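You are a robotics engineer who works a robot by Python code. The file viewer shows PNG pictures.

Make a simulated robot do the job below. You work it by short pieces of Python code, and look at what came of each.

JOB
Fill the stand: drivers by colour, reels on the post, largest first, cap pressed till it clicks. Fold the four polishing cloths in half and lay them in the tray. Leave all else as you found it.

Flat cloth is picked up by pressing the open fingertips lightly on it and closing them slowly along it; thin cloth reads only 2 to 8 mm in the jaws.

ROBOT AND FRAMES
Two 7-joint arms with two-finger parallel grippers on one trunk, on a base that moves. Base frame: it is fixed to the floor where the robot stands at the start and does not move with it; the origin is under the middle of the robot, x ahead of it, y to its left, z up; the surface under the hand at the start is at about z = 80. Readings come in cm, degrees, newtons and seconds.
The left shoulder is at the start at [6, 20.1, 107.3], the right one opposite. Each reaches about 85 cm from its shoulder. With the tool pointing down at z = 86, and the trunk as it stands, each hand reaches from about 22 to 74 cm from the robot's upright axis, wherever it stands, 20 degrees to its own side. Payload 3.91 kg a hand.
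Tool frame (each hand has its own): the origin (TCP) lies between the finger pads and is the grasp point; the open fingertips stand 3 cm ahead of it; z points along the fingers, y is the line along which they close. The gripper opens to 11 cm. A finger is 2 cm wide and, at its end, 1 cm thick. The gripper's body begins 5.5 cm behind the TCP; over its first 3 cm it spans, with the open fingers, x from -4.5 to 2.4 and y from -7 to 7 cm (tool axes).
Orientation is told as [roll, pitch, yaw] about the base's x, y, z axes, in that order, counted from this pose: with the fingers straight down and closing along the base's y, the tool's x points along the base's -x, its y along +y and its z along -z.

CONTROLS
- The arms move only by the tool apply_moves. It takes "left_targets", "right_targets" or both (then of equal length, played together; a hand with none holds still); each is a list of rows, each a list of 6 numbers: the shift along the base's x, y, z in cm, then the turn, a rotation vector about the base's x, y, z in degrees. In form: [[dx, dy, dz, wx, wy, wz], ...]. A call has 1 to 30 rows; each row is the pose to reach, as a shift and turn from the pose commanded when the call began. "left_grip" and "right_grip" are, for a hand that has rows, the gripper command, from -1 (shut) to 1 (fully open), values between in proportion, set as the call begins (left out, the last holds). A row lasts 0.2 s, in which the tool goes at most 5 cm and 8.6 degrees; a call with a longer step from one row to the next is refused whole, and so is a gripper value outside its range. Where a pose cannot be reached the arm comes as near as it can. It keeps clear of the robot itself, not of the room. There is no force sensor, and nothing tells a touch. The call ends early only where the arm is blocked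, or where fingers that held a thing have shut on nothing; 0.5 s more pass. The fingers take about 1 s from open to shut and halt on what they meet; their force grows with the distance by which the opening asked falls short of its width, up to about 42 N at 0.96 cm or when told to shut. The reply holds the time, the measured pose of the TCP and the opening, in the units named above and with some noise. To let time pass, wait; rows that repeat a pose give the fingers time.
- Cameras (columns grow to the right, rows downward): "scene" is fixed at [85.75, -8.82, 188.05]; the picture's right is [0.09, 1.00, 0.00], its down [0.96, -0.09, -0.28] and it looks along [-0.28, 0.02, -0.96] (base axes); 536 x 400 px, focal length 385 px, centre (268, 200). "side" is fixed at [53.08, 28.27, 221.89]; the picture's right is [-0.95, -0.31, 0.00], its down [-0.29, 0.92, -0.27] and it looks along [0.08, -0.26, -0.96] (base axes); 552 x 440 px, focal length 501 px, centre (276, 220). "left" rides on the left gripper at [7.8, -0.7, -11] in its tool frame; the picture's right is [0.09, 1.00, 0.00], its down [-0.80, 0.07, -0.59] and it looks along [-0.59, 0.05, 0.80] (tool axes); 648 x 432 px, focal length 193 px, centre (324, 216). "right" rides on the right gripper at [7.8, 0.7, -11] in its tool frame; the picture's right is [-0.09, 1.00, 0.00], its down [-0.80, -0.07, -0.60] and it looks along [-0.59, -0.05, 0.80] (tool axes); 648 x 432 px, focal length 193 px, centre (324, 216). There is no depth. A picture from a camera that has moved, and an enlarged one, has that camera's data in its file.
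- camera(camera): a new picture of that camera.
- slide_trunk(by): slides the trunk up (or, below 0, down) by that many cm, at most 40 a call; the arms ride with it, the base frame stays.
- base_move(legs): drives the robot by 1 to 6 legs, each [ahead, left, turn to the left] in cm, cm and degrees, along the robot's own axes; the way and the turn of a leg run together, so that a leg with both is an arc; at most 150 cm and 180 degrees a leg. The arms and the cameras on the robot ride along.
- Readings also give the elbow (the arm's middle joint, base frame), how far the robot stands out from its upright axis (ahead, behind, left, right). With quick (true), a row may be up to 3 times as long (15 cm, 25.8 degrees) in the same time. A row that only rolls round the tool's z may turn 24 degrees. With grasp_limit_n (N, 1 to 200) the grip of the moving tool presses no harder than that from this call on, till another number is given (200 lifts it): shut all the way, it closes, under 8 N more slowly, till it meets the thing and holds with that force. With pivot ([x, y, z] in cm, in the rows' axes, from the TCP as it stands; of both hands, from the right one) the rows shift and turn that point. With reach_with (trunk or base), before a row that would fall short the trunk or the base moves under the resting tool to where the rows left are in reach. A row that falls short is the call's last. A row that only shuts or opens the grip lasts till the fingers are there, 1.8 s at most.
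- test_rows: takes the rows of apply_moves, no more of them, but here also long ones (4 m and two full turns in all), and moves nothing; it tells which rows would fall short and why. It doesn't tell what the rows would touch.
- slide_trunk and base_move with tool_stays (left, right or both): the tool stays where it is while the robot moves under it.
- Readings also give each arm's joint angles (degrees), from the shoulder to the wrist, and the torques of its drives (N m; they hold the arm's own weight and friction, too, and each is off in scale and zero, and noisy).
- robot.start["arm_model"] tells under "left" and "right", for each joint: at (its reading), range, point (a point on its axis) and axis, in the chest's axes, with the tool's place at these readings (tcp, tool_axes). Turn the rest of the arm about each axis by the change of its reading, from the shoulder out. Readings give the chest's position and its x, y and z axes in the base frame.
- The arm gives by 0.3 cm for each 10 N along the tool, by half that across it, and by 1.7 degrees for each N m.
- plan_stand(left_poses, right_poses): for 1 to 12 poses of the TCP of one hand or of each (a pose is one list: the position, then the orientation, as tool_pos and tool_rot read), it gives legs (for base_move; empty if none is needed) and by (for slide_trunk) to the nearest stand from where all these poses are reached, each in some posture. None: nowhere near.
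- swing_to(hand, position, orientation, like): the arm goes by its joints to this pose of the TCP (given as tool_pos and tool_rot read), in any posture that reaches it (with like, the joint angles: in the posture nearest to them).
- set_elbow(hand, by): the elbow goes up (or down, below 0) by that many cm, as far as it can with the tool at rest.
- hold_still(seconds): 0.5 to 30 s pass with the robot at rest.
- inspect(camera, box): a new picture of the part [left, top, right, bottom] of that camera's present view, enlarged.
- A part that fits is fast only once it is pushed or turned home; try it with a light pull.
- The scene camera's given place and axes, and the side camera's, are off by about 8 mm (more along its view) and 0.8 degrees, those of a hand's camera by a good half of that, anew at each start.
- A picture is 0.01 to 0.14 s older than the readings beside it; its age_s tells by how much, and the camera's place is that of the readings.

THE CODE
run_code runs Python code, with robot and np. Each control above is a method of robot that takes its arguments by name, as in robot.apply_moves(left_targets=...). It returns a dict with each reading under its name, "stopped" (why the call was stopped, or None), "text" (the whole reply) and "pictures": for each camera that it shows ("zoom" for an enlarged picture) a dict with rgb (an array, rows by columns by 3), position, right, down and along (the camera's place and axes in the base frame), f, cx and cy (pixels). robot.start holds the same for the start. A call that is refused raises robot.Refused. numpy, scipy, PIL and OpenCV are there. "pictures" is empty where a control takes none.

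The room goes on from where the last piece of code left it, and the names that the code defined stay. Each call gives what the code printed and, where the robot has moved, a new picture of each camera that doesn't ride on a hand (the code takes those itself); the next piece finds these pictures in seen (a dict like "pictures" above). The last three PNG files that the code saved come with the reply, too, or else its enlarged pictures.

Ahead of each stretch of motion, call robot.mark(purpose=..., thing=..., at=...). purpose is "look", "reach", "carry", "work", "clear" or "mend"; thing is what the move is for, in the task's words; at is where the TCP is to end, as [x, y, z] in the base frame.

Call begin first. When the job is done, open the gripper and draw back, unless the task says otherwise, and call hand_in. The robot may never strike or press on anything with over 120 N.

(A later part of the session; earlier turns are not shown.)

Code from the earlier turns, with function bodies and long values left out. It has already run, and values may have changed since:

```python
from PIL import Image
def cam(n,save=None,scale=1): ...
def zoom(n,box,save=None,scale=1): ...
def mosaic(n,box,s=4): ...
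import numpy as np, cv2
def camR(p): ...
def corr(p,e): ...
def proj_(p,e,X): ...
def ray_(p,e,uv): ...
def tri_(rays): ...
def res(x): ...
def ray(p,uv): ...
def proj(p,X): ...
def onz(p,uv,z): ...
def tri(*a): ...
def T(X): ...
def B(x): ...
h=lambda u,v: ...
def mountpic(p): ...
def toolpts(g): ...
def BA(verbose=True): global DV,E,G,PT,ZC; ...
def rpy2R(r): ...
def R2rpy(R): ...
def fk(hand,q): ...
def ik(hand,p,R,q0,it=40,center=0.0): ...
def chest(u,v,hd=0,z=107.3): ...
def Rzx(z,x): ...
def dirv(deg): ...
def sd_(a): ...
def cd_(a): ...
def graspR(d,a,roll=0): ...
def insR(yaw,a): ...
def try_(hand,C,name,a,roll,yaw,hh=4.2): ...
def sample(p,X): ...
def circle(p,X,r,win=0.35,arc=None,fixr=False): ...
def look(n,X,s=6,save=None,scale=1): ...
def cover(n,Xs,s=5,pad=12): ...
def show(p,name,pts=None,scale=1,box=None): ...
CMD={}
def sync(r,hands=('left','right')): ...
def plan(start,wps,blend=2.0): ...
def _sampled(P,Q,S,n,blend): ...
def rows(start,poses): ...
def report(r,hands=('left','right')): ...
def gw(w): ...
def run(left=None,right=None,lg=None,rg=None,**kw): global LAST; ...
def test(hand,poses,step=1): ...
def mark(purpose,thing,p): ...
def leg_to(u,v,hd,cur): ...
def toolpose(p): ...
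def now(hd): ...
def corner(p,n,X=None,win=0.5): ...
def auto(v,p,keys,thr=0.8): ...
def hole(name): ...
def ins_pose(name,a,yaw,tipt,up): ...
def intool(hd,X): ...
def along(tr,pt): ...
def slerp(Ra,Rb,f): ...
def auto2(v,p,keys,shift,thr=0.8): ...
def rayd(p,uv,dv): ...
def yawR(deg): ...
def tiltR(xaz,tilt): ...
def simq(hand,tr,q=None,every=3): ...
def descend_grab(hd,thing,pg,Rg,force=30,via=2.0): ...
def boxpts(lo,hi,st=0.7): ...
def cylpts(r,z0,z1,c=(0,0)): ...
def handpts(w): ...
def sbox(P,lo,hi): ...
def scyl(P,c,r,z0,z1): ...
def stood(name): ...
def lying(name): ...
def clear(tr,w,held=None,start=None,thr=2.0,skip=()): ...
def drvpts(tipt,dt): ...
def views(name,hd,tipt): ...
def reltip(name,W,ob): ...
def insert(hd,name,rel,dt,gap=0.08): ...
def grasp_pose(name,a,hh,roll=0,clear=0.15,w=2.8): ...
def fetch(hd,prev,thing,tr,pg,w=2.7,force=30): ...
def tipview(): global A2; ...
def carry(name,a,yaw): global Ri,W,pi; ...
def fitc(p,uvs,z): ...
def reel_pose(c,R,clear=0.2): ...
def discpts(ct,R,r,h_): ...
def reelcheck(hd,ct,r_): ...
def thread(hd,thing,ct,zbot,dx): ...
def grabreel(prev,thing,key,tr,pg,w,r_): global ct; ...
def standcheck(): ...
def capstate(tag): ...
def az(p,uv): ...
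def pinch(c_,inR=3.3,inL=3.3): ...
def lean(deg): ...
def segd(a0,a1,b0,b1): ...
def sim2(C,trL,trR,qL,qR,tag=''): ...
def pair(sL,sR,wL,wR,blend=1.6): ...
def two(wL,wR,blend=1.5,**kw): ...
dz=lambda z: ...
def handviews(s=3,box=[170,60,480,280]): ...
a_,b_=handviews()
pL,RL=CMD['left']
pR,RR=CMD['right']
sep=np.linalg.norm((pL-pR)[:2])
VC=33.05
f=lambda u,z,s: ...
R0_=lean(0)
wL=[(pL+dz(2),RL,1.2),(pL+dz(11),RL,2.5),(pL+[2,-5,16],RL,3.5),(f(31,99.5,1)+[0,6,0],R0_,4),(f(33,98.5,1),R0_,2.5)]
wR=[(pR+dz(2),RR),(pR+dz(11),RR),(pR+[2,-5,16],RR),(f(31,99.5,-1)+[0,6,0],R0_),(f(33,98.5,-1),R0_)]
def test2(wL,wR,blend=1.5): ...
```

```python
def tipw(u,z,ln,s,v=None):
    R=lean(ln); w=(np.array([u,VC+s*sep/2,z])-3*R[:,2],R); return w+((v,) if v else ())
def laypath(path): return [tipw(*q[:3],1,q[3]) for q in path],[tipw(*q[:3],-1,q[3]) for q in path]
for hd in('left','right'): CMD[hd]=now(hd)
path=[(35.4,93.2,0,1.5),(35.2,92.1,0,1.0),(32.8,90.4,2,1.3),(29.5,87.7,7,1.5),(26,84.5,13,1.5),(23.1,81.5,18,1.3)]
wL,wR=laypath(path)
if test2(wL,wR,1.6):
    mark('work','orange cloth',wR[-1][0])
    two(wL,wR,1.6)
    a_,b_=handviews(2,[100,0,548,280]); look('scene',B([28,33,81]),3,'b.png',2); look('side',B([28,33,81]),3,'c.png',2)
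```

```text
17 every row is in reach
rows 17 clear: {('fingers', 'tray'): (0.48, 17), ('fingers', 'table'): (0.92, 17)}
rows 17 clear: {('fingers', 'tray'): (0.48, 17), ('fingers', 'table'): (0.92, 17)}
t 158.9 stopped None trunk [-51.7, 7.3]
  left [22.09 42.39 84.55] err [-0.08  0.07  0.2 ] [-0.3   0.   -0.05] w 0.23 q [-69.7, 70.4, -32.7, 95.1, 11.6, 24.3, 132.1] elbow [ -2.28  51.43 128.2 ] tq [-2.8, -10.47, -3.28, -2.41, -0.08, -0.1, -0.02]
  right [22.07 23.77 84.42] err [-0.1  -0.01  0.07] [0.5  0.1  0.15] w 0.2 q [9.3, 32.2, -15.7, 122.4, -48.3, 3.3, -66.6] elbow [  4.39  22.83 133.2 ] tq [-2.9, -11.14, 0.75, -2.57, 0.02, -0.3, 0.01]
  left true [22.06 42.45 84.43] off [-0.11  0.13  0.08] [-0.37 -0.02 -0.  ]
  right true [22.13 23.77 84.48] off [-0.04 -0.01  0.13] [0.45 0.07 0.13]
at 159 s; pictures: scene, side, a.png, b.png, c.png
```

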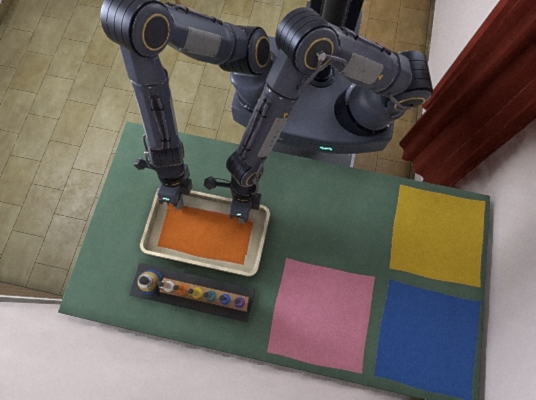

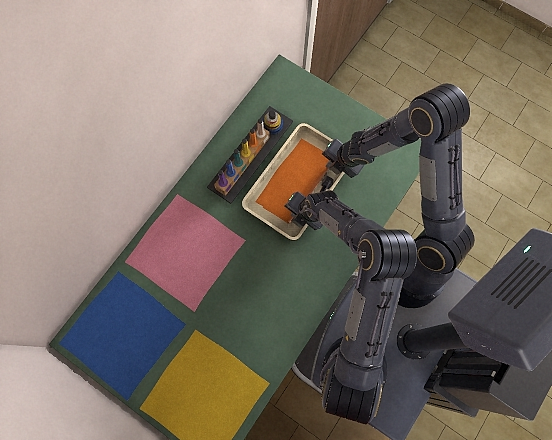

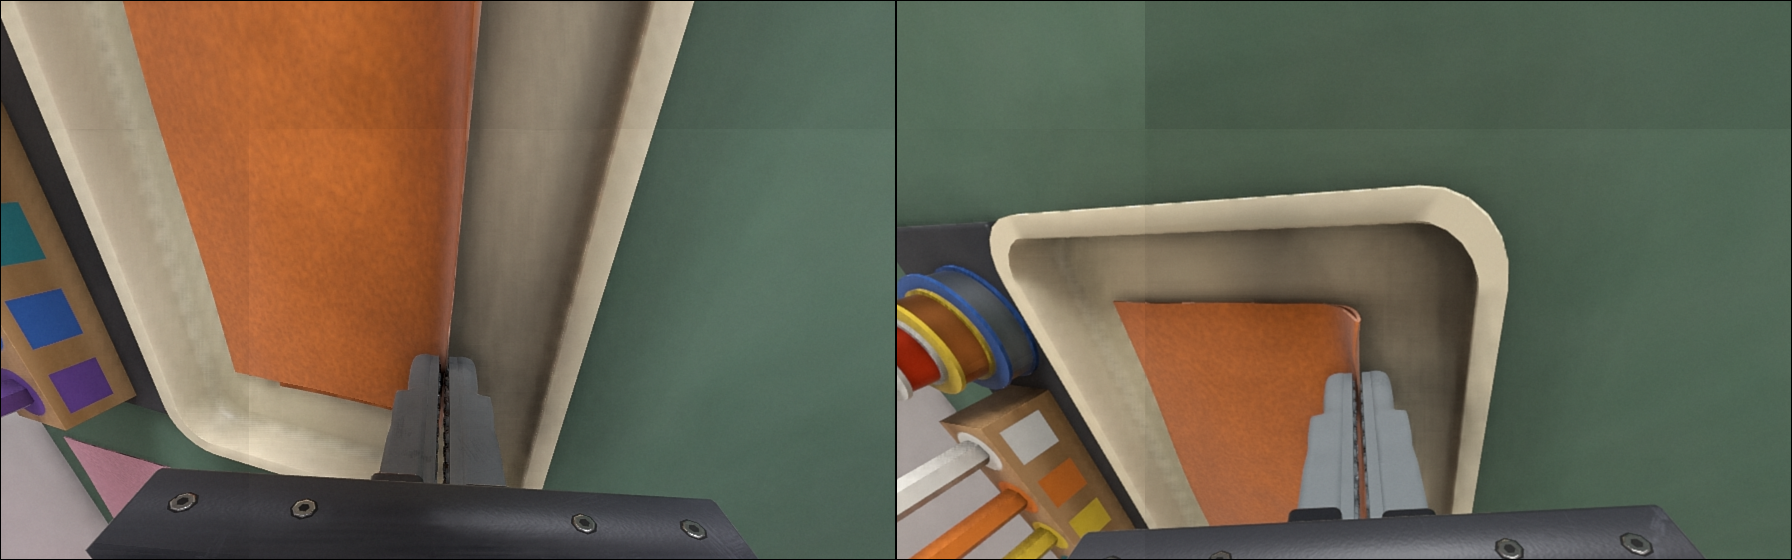

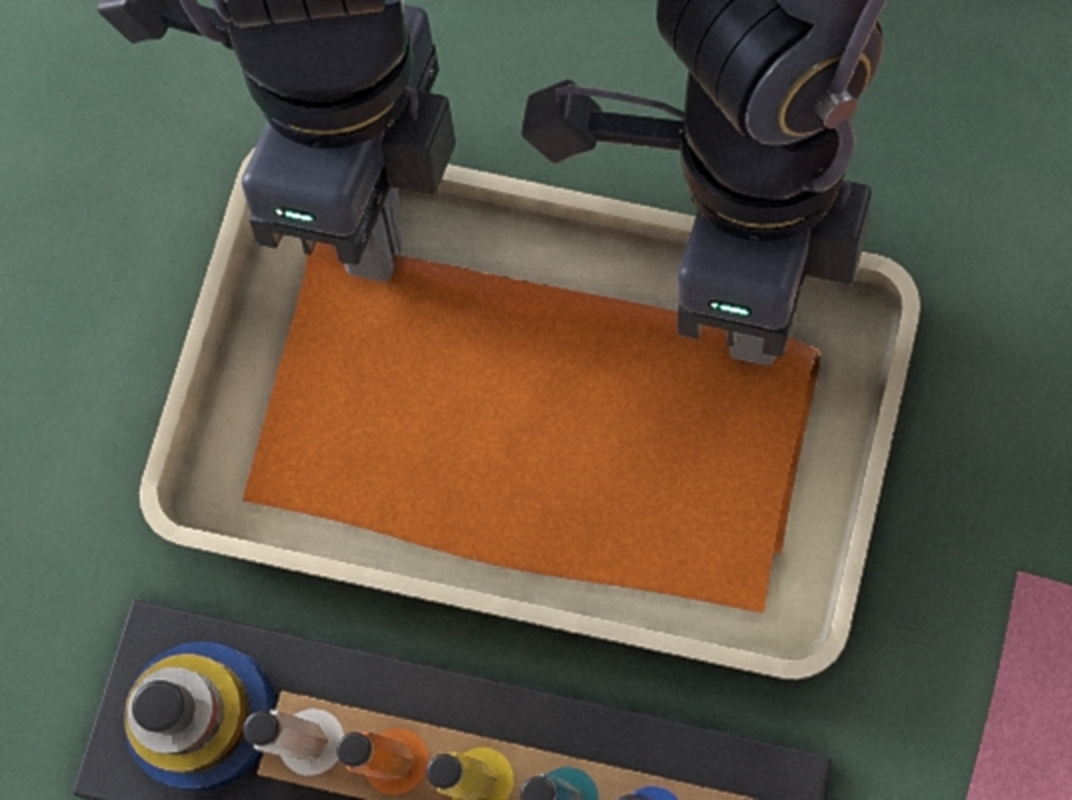

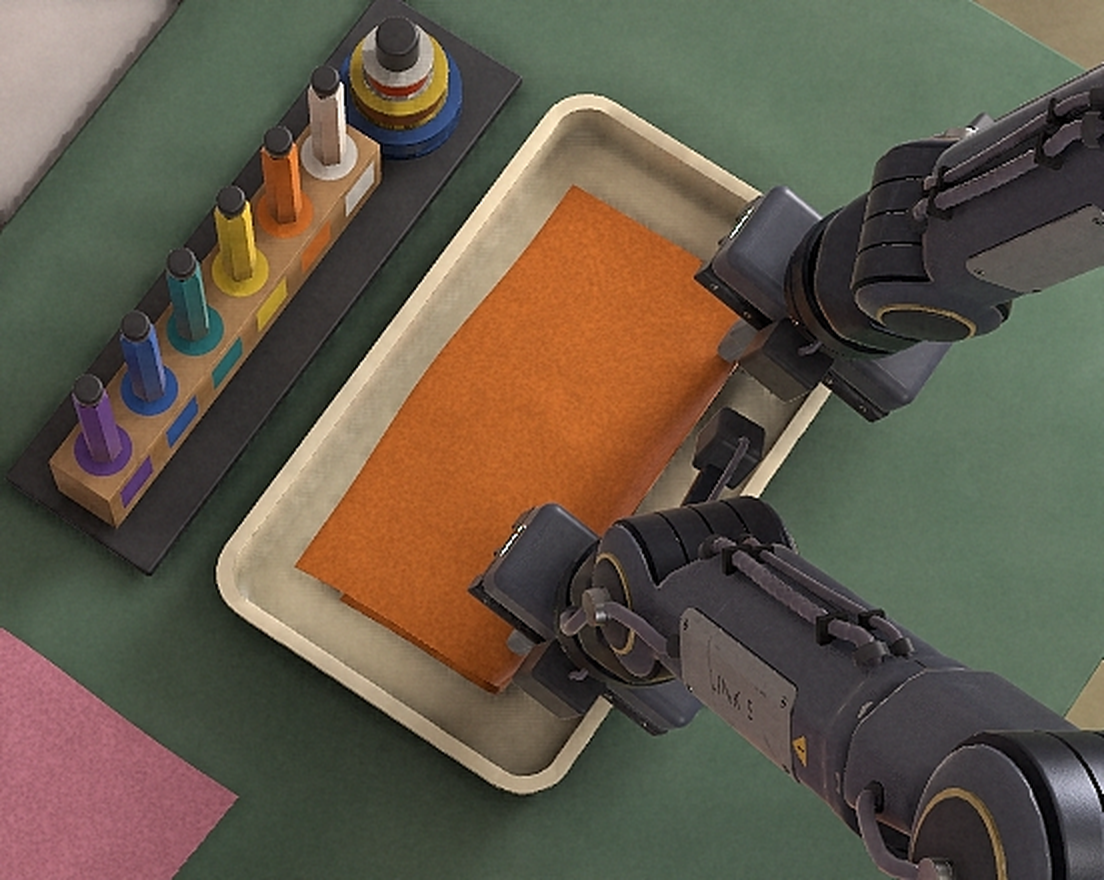

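```python
print('top',T(onz(a_,(236,372),80.6)),'bottom',T(onz(a_,(280,386),80.45)),'R top',T(onz(b_,(1114-896,302),80.6)),'R bottom',T(onz(b_,(1184-896,303),80.45)))
mark('clear','orange cloth',CMD['right'][0]+[-1.5,0,5])
r=run(left=[CMD['left']],right=[CMD['right']],lg=2.4,rg=2.4)
a_,b_=handviews(3,[170,90,480,250]); Z1=zoom('right',[270,115,378,187],'b.png',2)
```

```text
top [34.92 45.47 80.6 ] bottom [32.32 45.76 80.45] R top [35.3  20.66 80.6 ] R bottom [31.36 20.67 80.45]
t 159.7 stopped None trunk [-51.7, 7.3]
  left [22.17 42.4  84.58] err [-0.    0.07  0.23] [-0.3   0.1  -0.05] w 2.41 q [-69.6, 70.4, -32.7, 94.9, 11.6, 24.5, 132.0] elbow [ -2.19  51.45 128.2 ] tq [-3.0, -10.46, -3.21, -2.41, -0.04, -0.31, -0.05]
  right [22.03 23.77 84.34] err [-0.15 -0.01 -0.01] [0.1  0.1  0.15] w 2.41 q [7.6, 32.7, -17.6, 122.6, -48.4, 2.6, -66.0] elbow [  4.66  23.33 133.2 ] tq [-4.04, -10.93, 0.42, -2.16, 0.06, -0.39, 0.03]
at 160 s; pictures: scene, side, a.png, b.png
```

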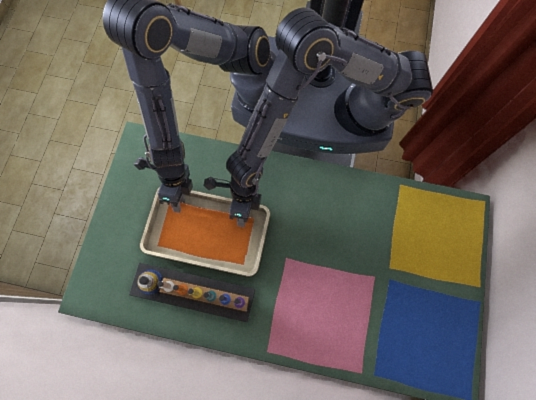

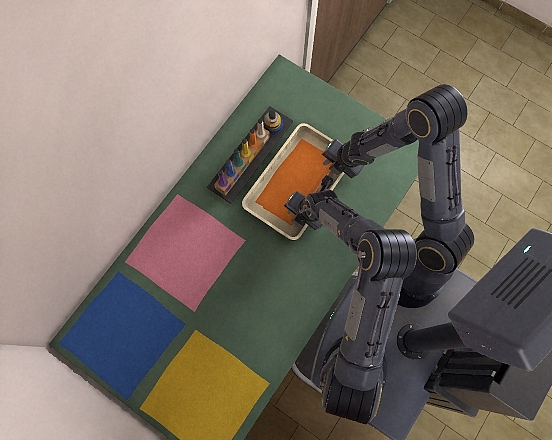

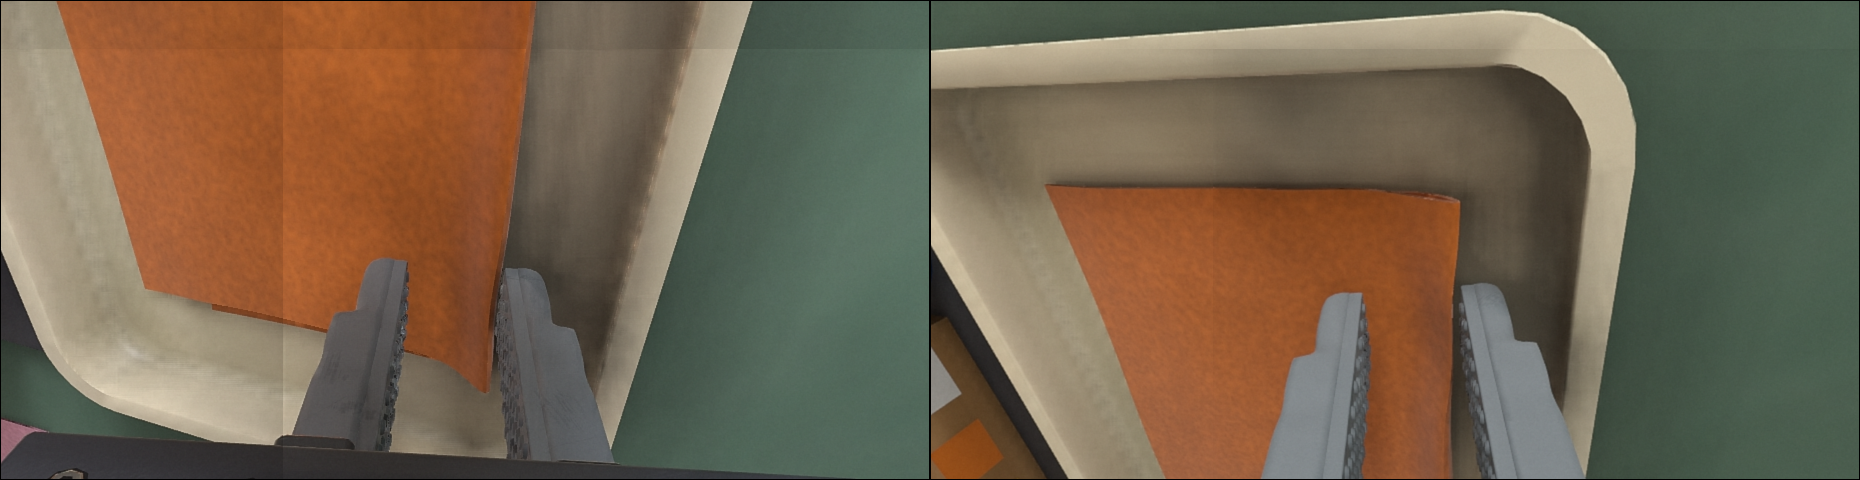

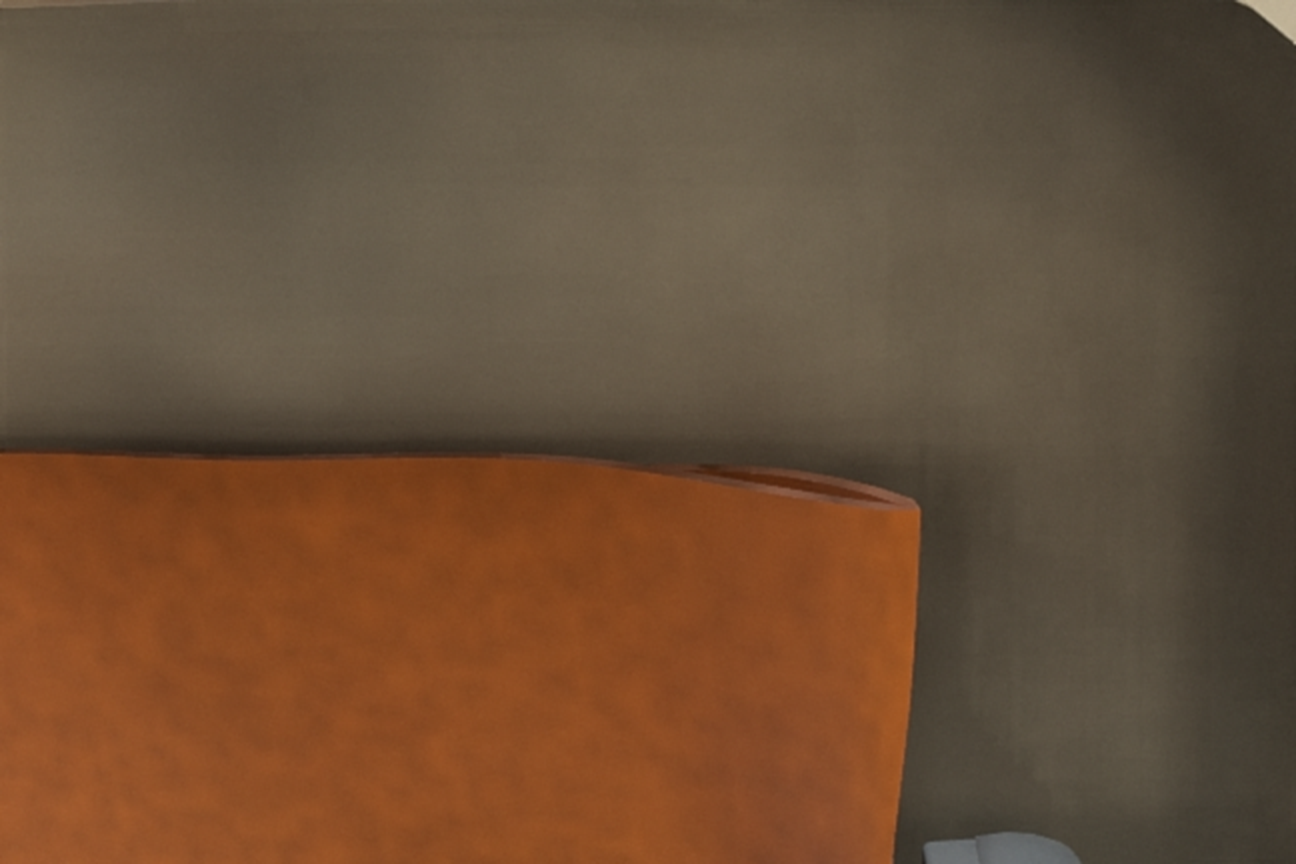

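```python
def rect(p,u0,u1,v0,v1,z,ppc=40):
    uu,vv=np.meshgrid(np.arange(u1,u0,-1/ppc),np.arange(v1,v0,-1/ppc),indexing='ij')
    return np.nan_to_num(sample(p,B(np.stack([uu,vv,uu*0+z],-1).reshape(-1,3)).reshape(uu.shape+(3,)))).astype(np.uint8)
def trayview(n,s=6):
    return cover(n,B([[18,17,80],[38,17,80],[38,50,80],[18,50,80]]),s,3)
TS=trayview('scene'); TD=trayview('side')
Image.fromarray(np.vstack([rect(TS,18,38,17,49,80.6),rect(TD,18,38,17,49,80.6)])).save('a.png')
Z2=look('right',B([32,20.7,80.5]),6,'b.png',2); Z3=look('left',B([32,45.7,80.5]),6,'c.png',2)
```

```text
at 160 s; pictures: a.png, b.png, c.png
```

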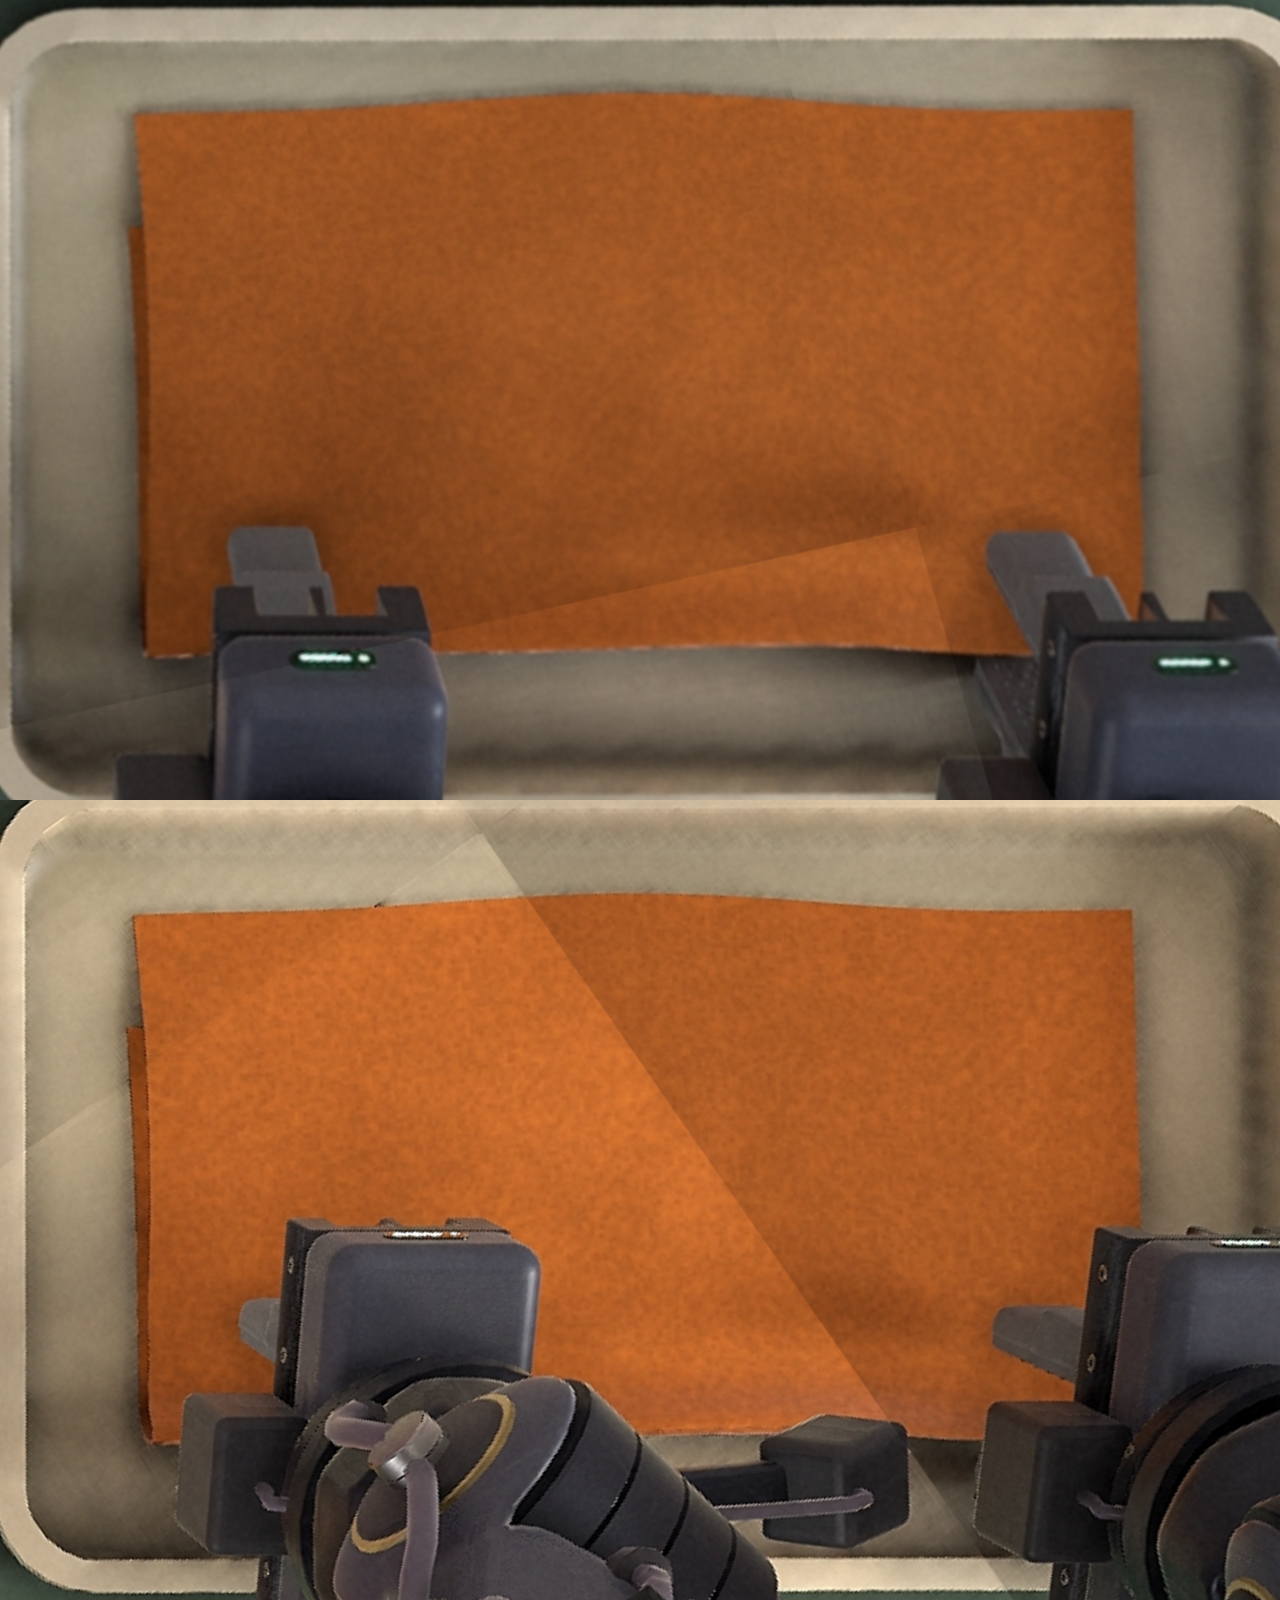

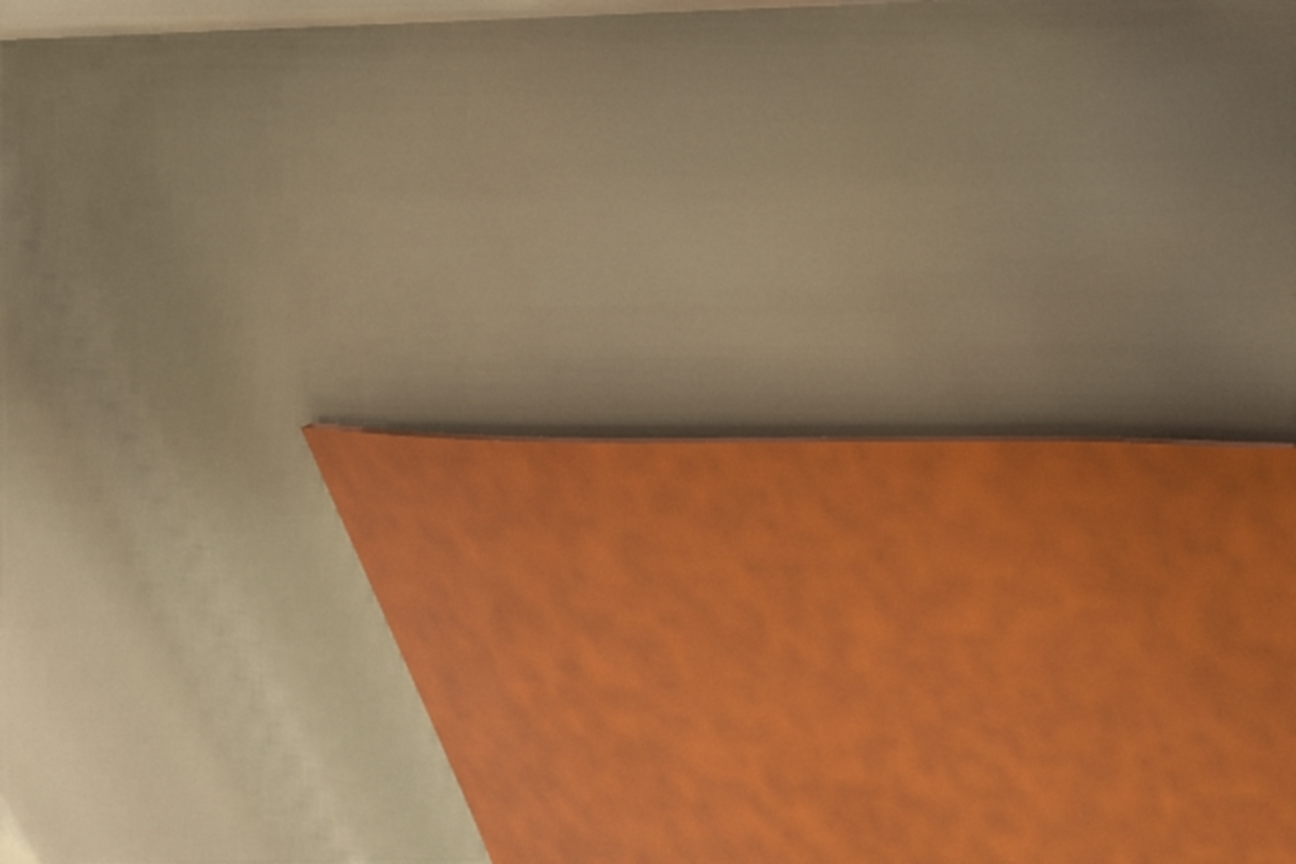

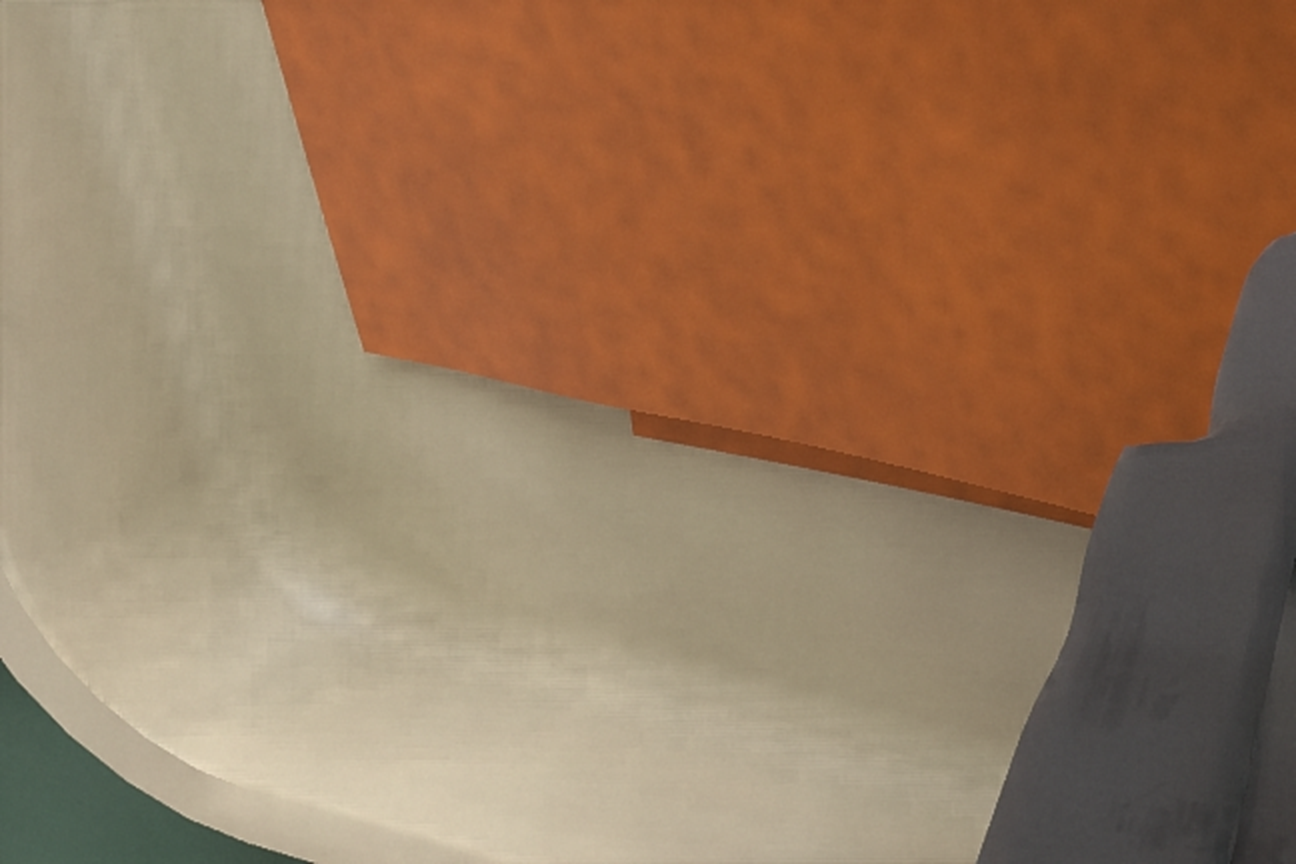

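```python
for hd in('left','right'): CMD[hd]=now(hd)
wL,wR=laypath([(22.5,83.9,10,1.5)])
mark('clear','orange cloth',wR[-1][0])
two(wL,wR,1.3)
def trayshow(z=80.6):
    global TS,TD
    TS=trayview('scene'); TD=trayview('side')
    Image.fromarray(np.vstack([rect(TS,18,38,17,49,z),rect(TD,18,38,17,49,z)])).save('b.png')
trayshow(); a_,b_=handviews(3,[170,90,480,250])
```

```text
t 160.9 stopped None trunk [-51.7, 7.3]
  left [21.99 42.28 86.96] err [ 0.01 -0.05  0.11] [-0.1  -0.1  -0.05] w 2.41 q [-65.2, 66.4, -30.0, 90.7, 11.7, 35.7, 128.3] elbow [ -0.29  53.81 129.6 ] tq [-3.23, -10.33, -2.15, -2.73, -0.03, -0.21, -0.05]
  right [21.98 23.75 86.84] err [ 0.   -0.02 -0.01] [0.4  0.2  0.05] w 2.41 q [18.4, 28.5, -0.6, 117.6, -40.9, 22.8, -74.4] elbow [  1.89  20.4  133.5 ] tq [-3.79, -10.95, 1.37, -2.97, -0.03, -0.32, 0.08]
  left true [21.96 42.36 86.84] off [-0.02  0.03 -0.01] [-0.11 -0.1  -0.04]
  right true [22.05 23.76 86.89] off [ 0.07 -0.02  0.03] [0.34 0.15 0.08]
at 161 s; pictures: scene, side, b.png, a.png
```

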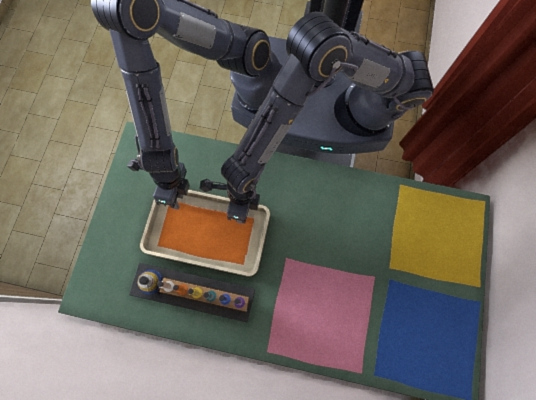

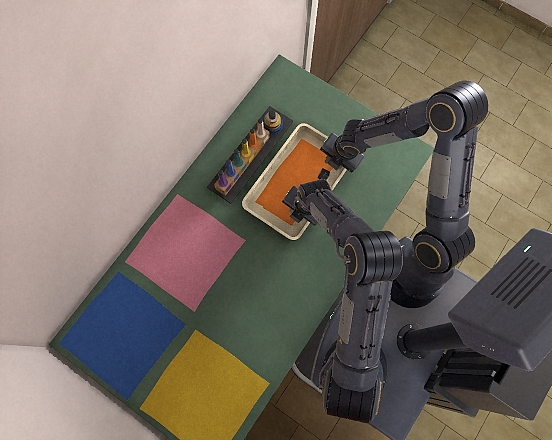

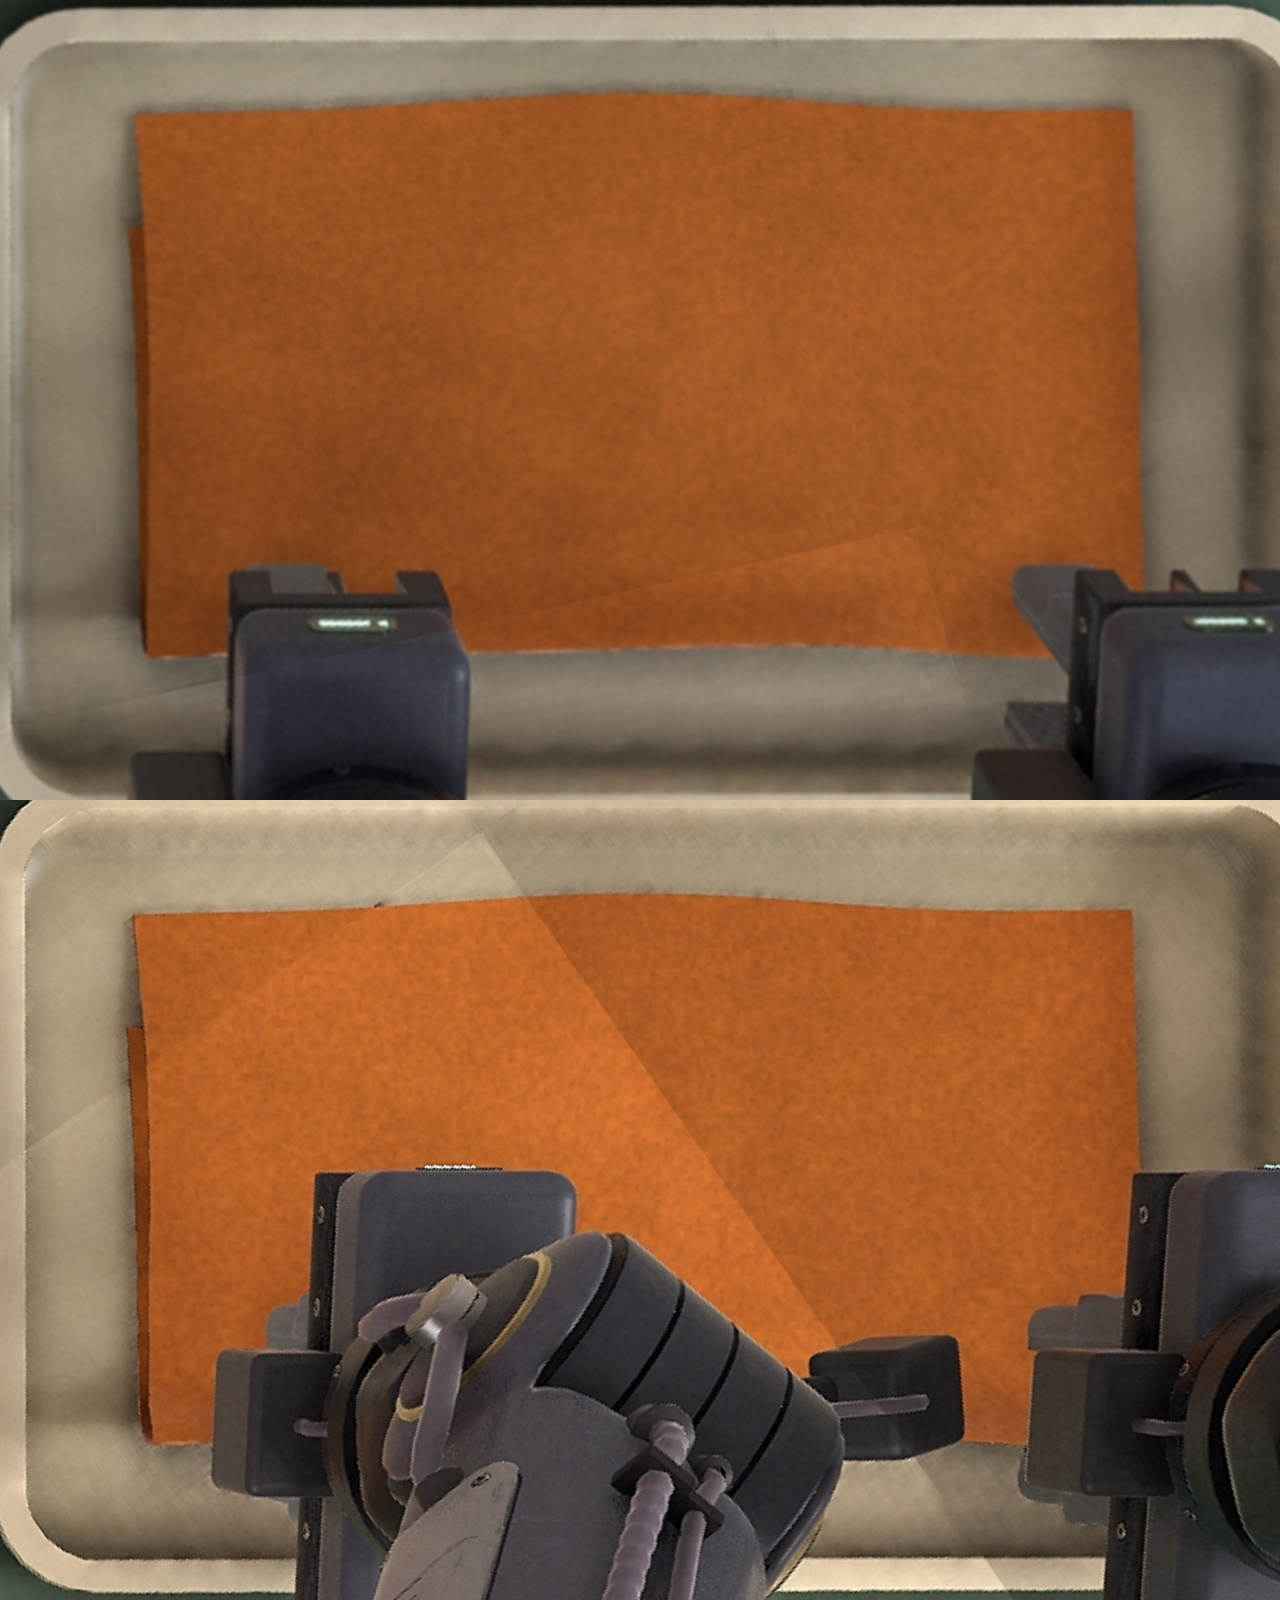

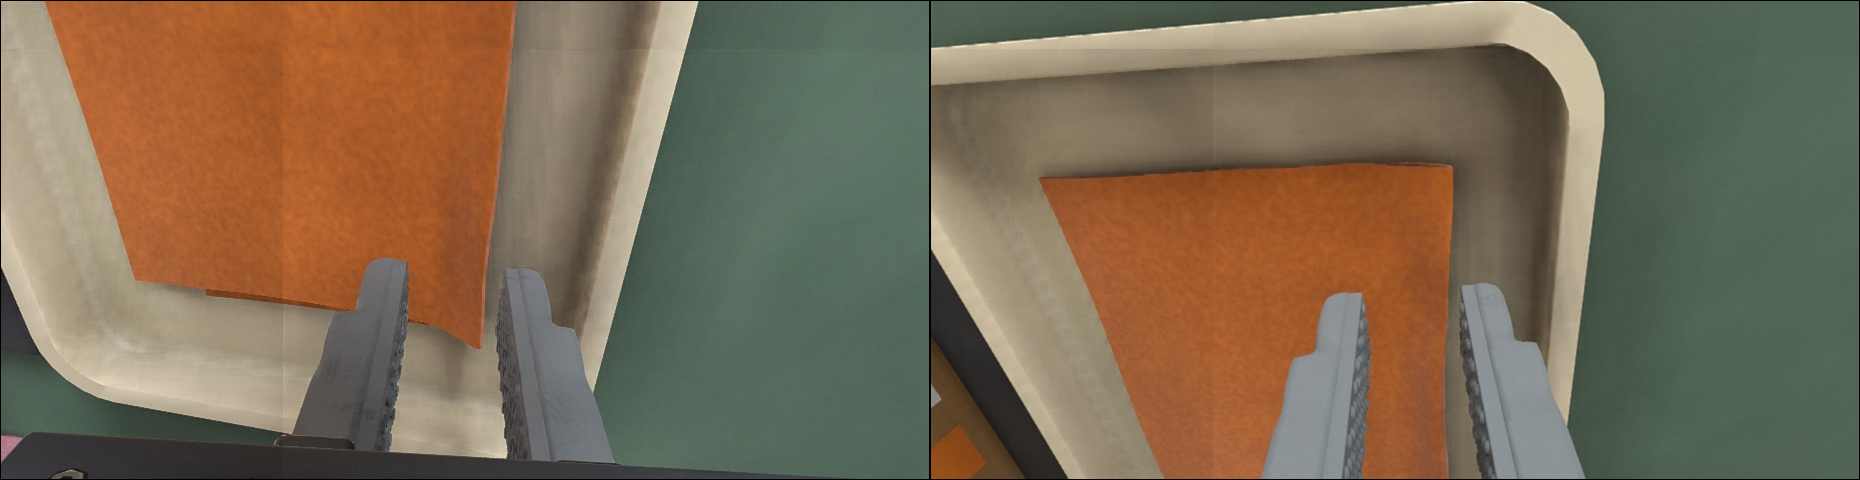

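```python
for hd in('left','right'): CMD[hd]=now(hd)
wL,wR=laypath([(22.1,83.0,0,0.3),(21.9,82.1,0,0.5),(21.3,81.5,0,0.4),(20.85,80.95,0,0.4)])
if test2(wL,wR,1.2):
    mark('work','orange cloth',wR[-1][0])
    two(wL,wR,1.2,lg=0.3,rg=0.3)
    trayshow(); a_,b_=handviews(3,[170,90,480,250])
```

```text
10 every row is in reach
rows 10 clear: {('fingers', 'tray'): (-0.35, 10), ('fingers', 'table'): (0.99, 10)}
rows 10 clear: {('fingers', 'tray'): (-0.35, 10), ('fingers', 'table'): (0.99, 10)}
t 163.2 stopped None trunk [-51.7, 7.3]
  left [20.87 42.21 84.08] err [ 0.02 -0.11  0.13] [ 0.3   0.3  -0.15] w 0.2 q [-58.4, 69.7, -25.0, 85.6, 14.0, 43.1, 124.5] elbow [  3.33  54.28 127.6 ] tq [-3.94, -11.86, -1.35, -2.84, 0.15, -0.03, -0.02]
  right [20.71 23.81 83.87] err [-0.14  0.04 -0.08] [0.2  0.   0.05] w 0.2 q [18.9, 34.8, 0.0, 113.2, -38.7, 31.0, -75.9] elbow [  4.85  19.94 131.2 ] tq [-3.54, -12.3, 1.44, -2.42, -0.02, -0.09, 0.04]
  left true [20.84 42.26 83.96] off [-0.01 -0.06  0.01] [ 0.28  0.23 -0.11]
  right true [20.79 23.81 83.92] off [-0.06  0.04 -0.03] [ 0.12 -0.06  0.06]
at 163 s; pictures: scene, side, b.png, a.png
```

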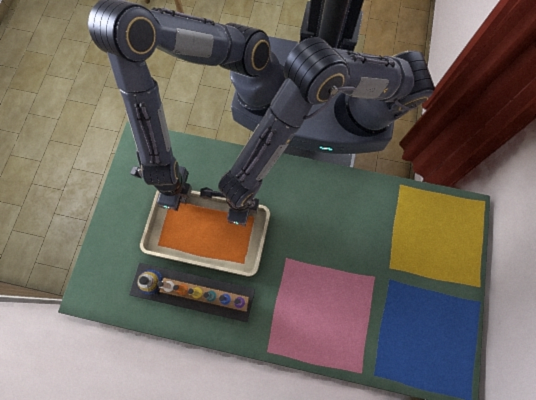

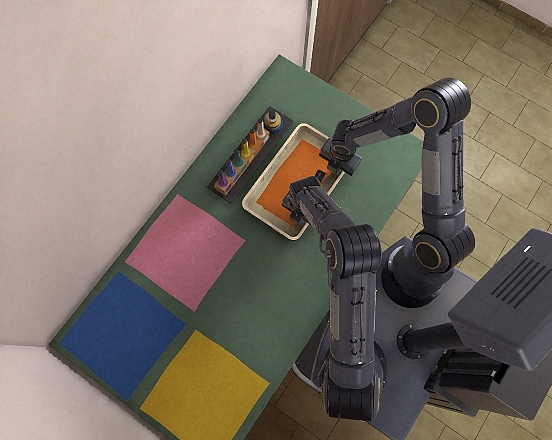

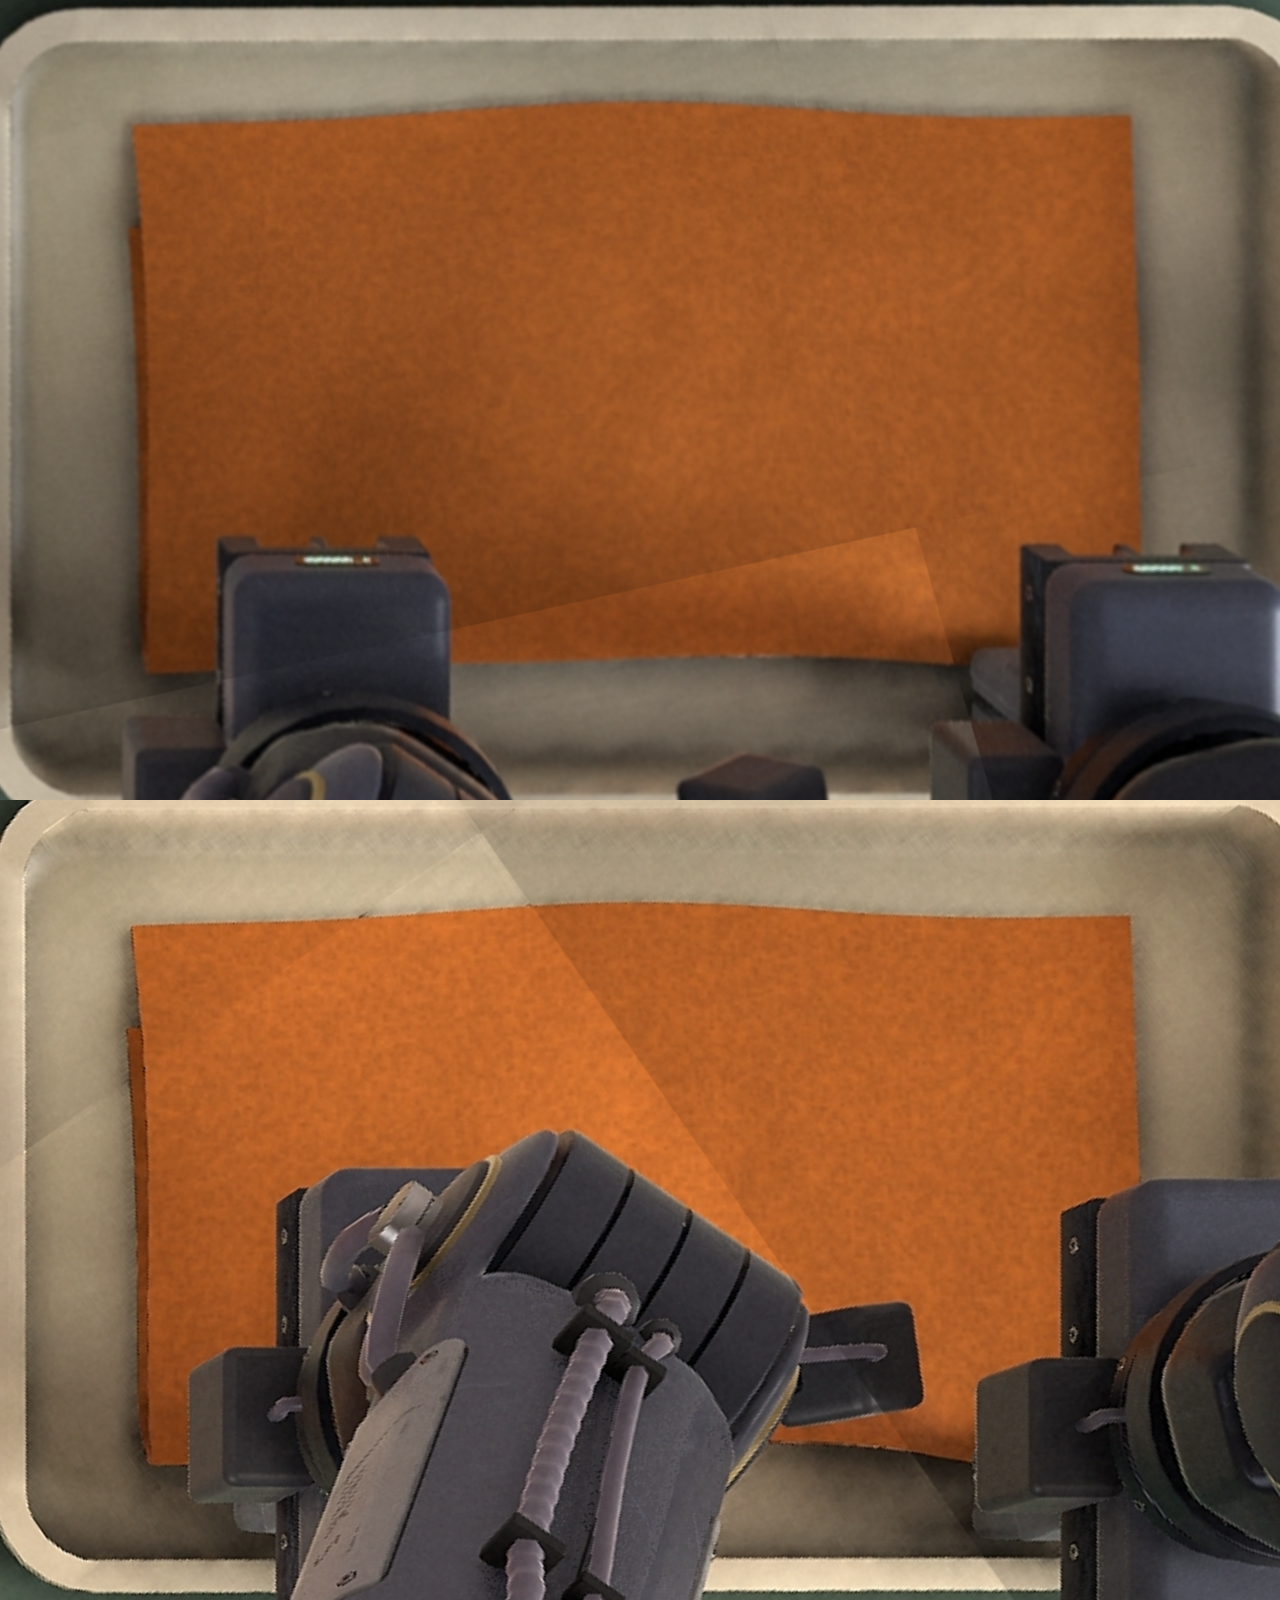

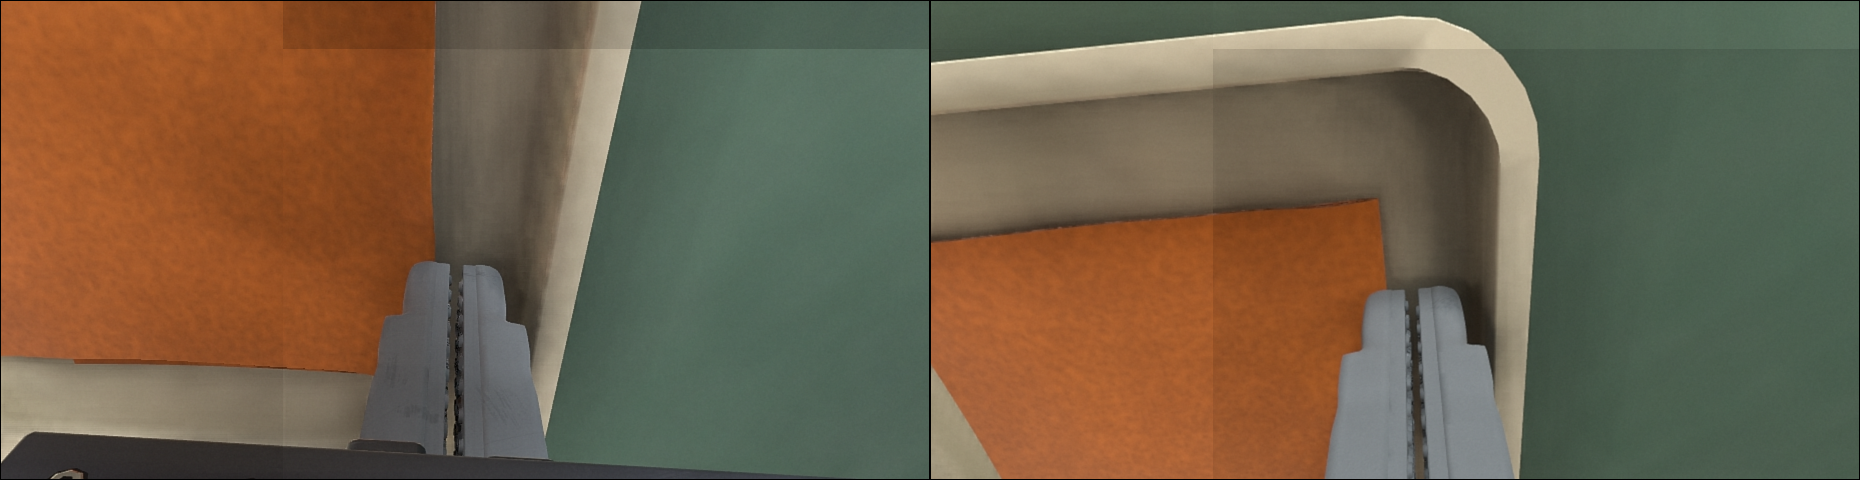

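```python
for hd in('left','right'): CMD[hd]=now(hd)
ZOFF={'left':-0.13,'right':0.0}
def laypath(path):
    L=[tipw(q[0],q[1]+ZOFF['left'],q[2],1,q[3]) for q in path]; R_=[tipw(*q[:3],-1,q[3]) for q in path]; return L,R_
wL,wR=laypath([(21.6,82.0,0,1.2),(26.3,82.2,0,2.5),(26.9,81.2,0,1.0),(26.9,80.6,0,0.4)])
mark('work','orange cloth',wR[-1][0])
two(wL,wR,1.2)
```

```text
t 164.9 stopped None trunk [-51.7, 7.3]
  left [26.93 42.26 83.62] err [ 0.03 -0.07  0.15] [ 0.   -0.3   0.35] w 0.2 q [-52.2, 74.0, -26.0, 73.8, 13.2, 48.3, 121.9] elbow [  6.66  54.66 124.8 ] tq [-4.33, -12.05, -1.0, -2.91, 0.15, 0.07, -0.02]
  right [26.85 23.78 83.61] err [-0.05  0.01  0.01] [-0.3  -0.1   0.15] w 0.2 q [18.0, 41.2, 2.5, 100.4, -35.9, 38.0, -77.9] elbow [  7.83  20.11 128.8 ] tq [-4.01, -12.88, 1.58, -3.07, 0.02, 0.0, 0.0]
  left true [26.9  42.32 83.51] off [ 0.   -0.    0.04] [-0.08 -0.3   0.36]
  right true [26.92 23.78 83.65] off [0.02 0.01 0.05] [-0.34 -0.09  0.11]
at 165 s; pictures: scene, side
```

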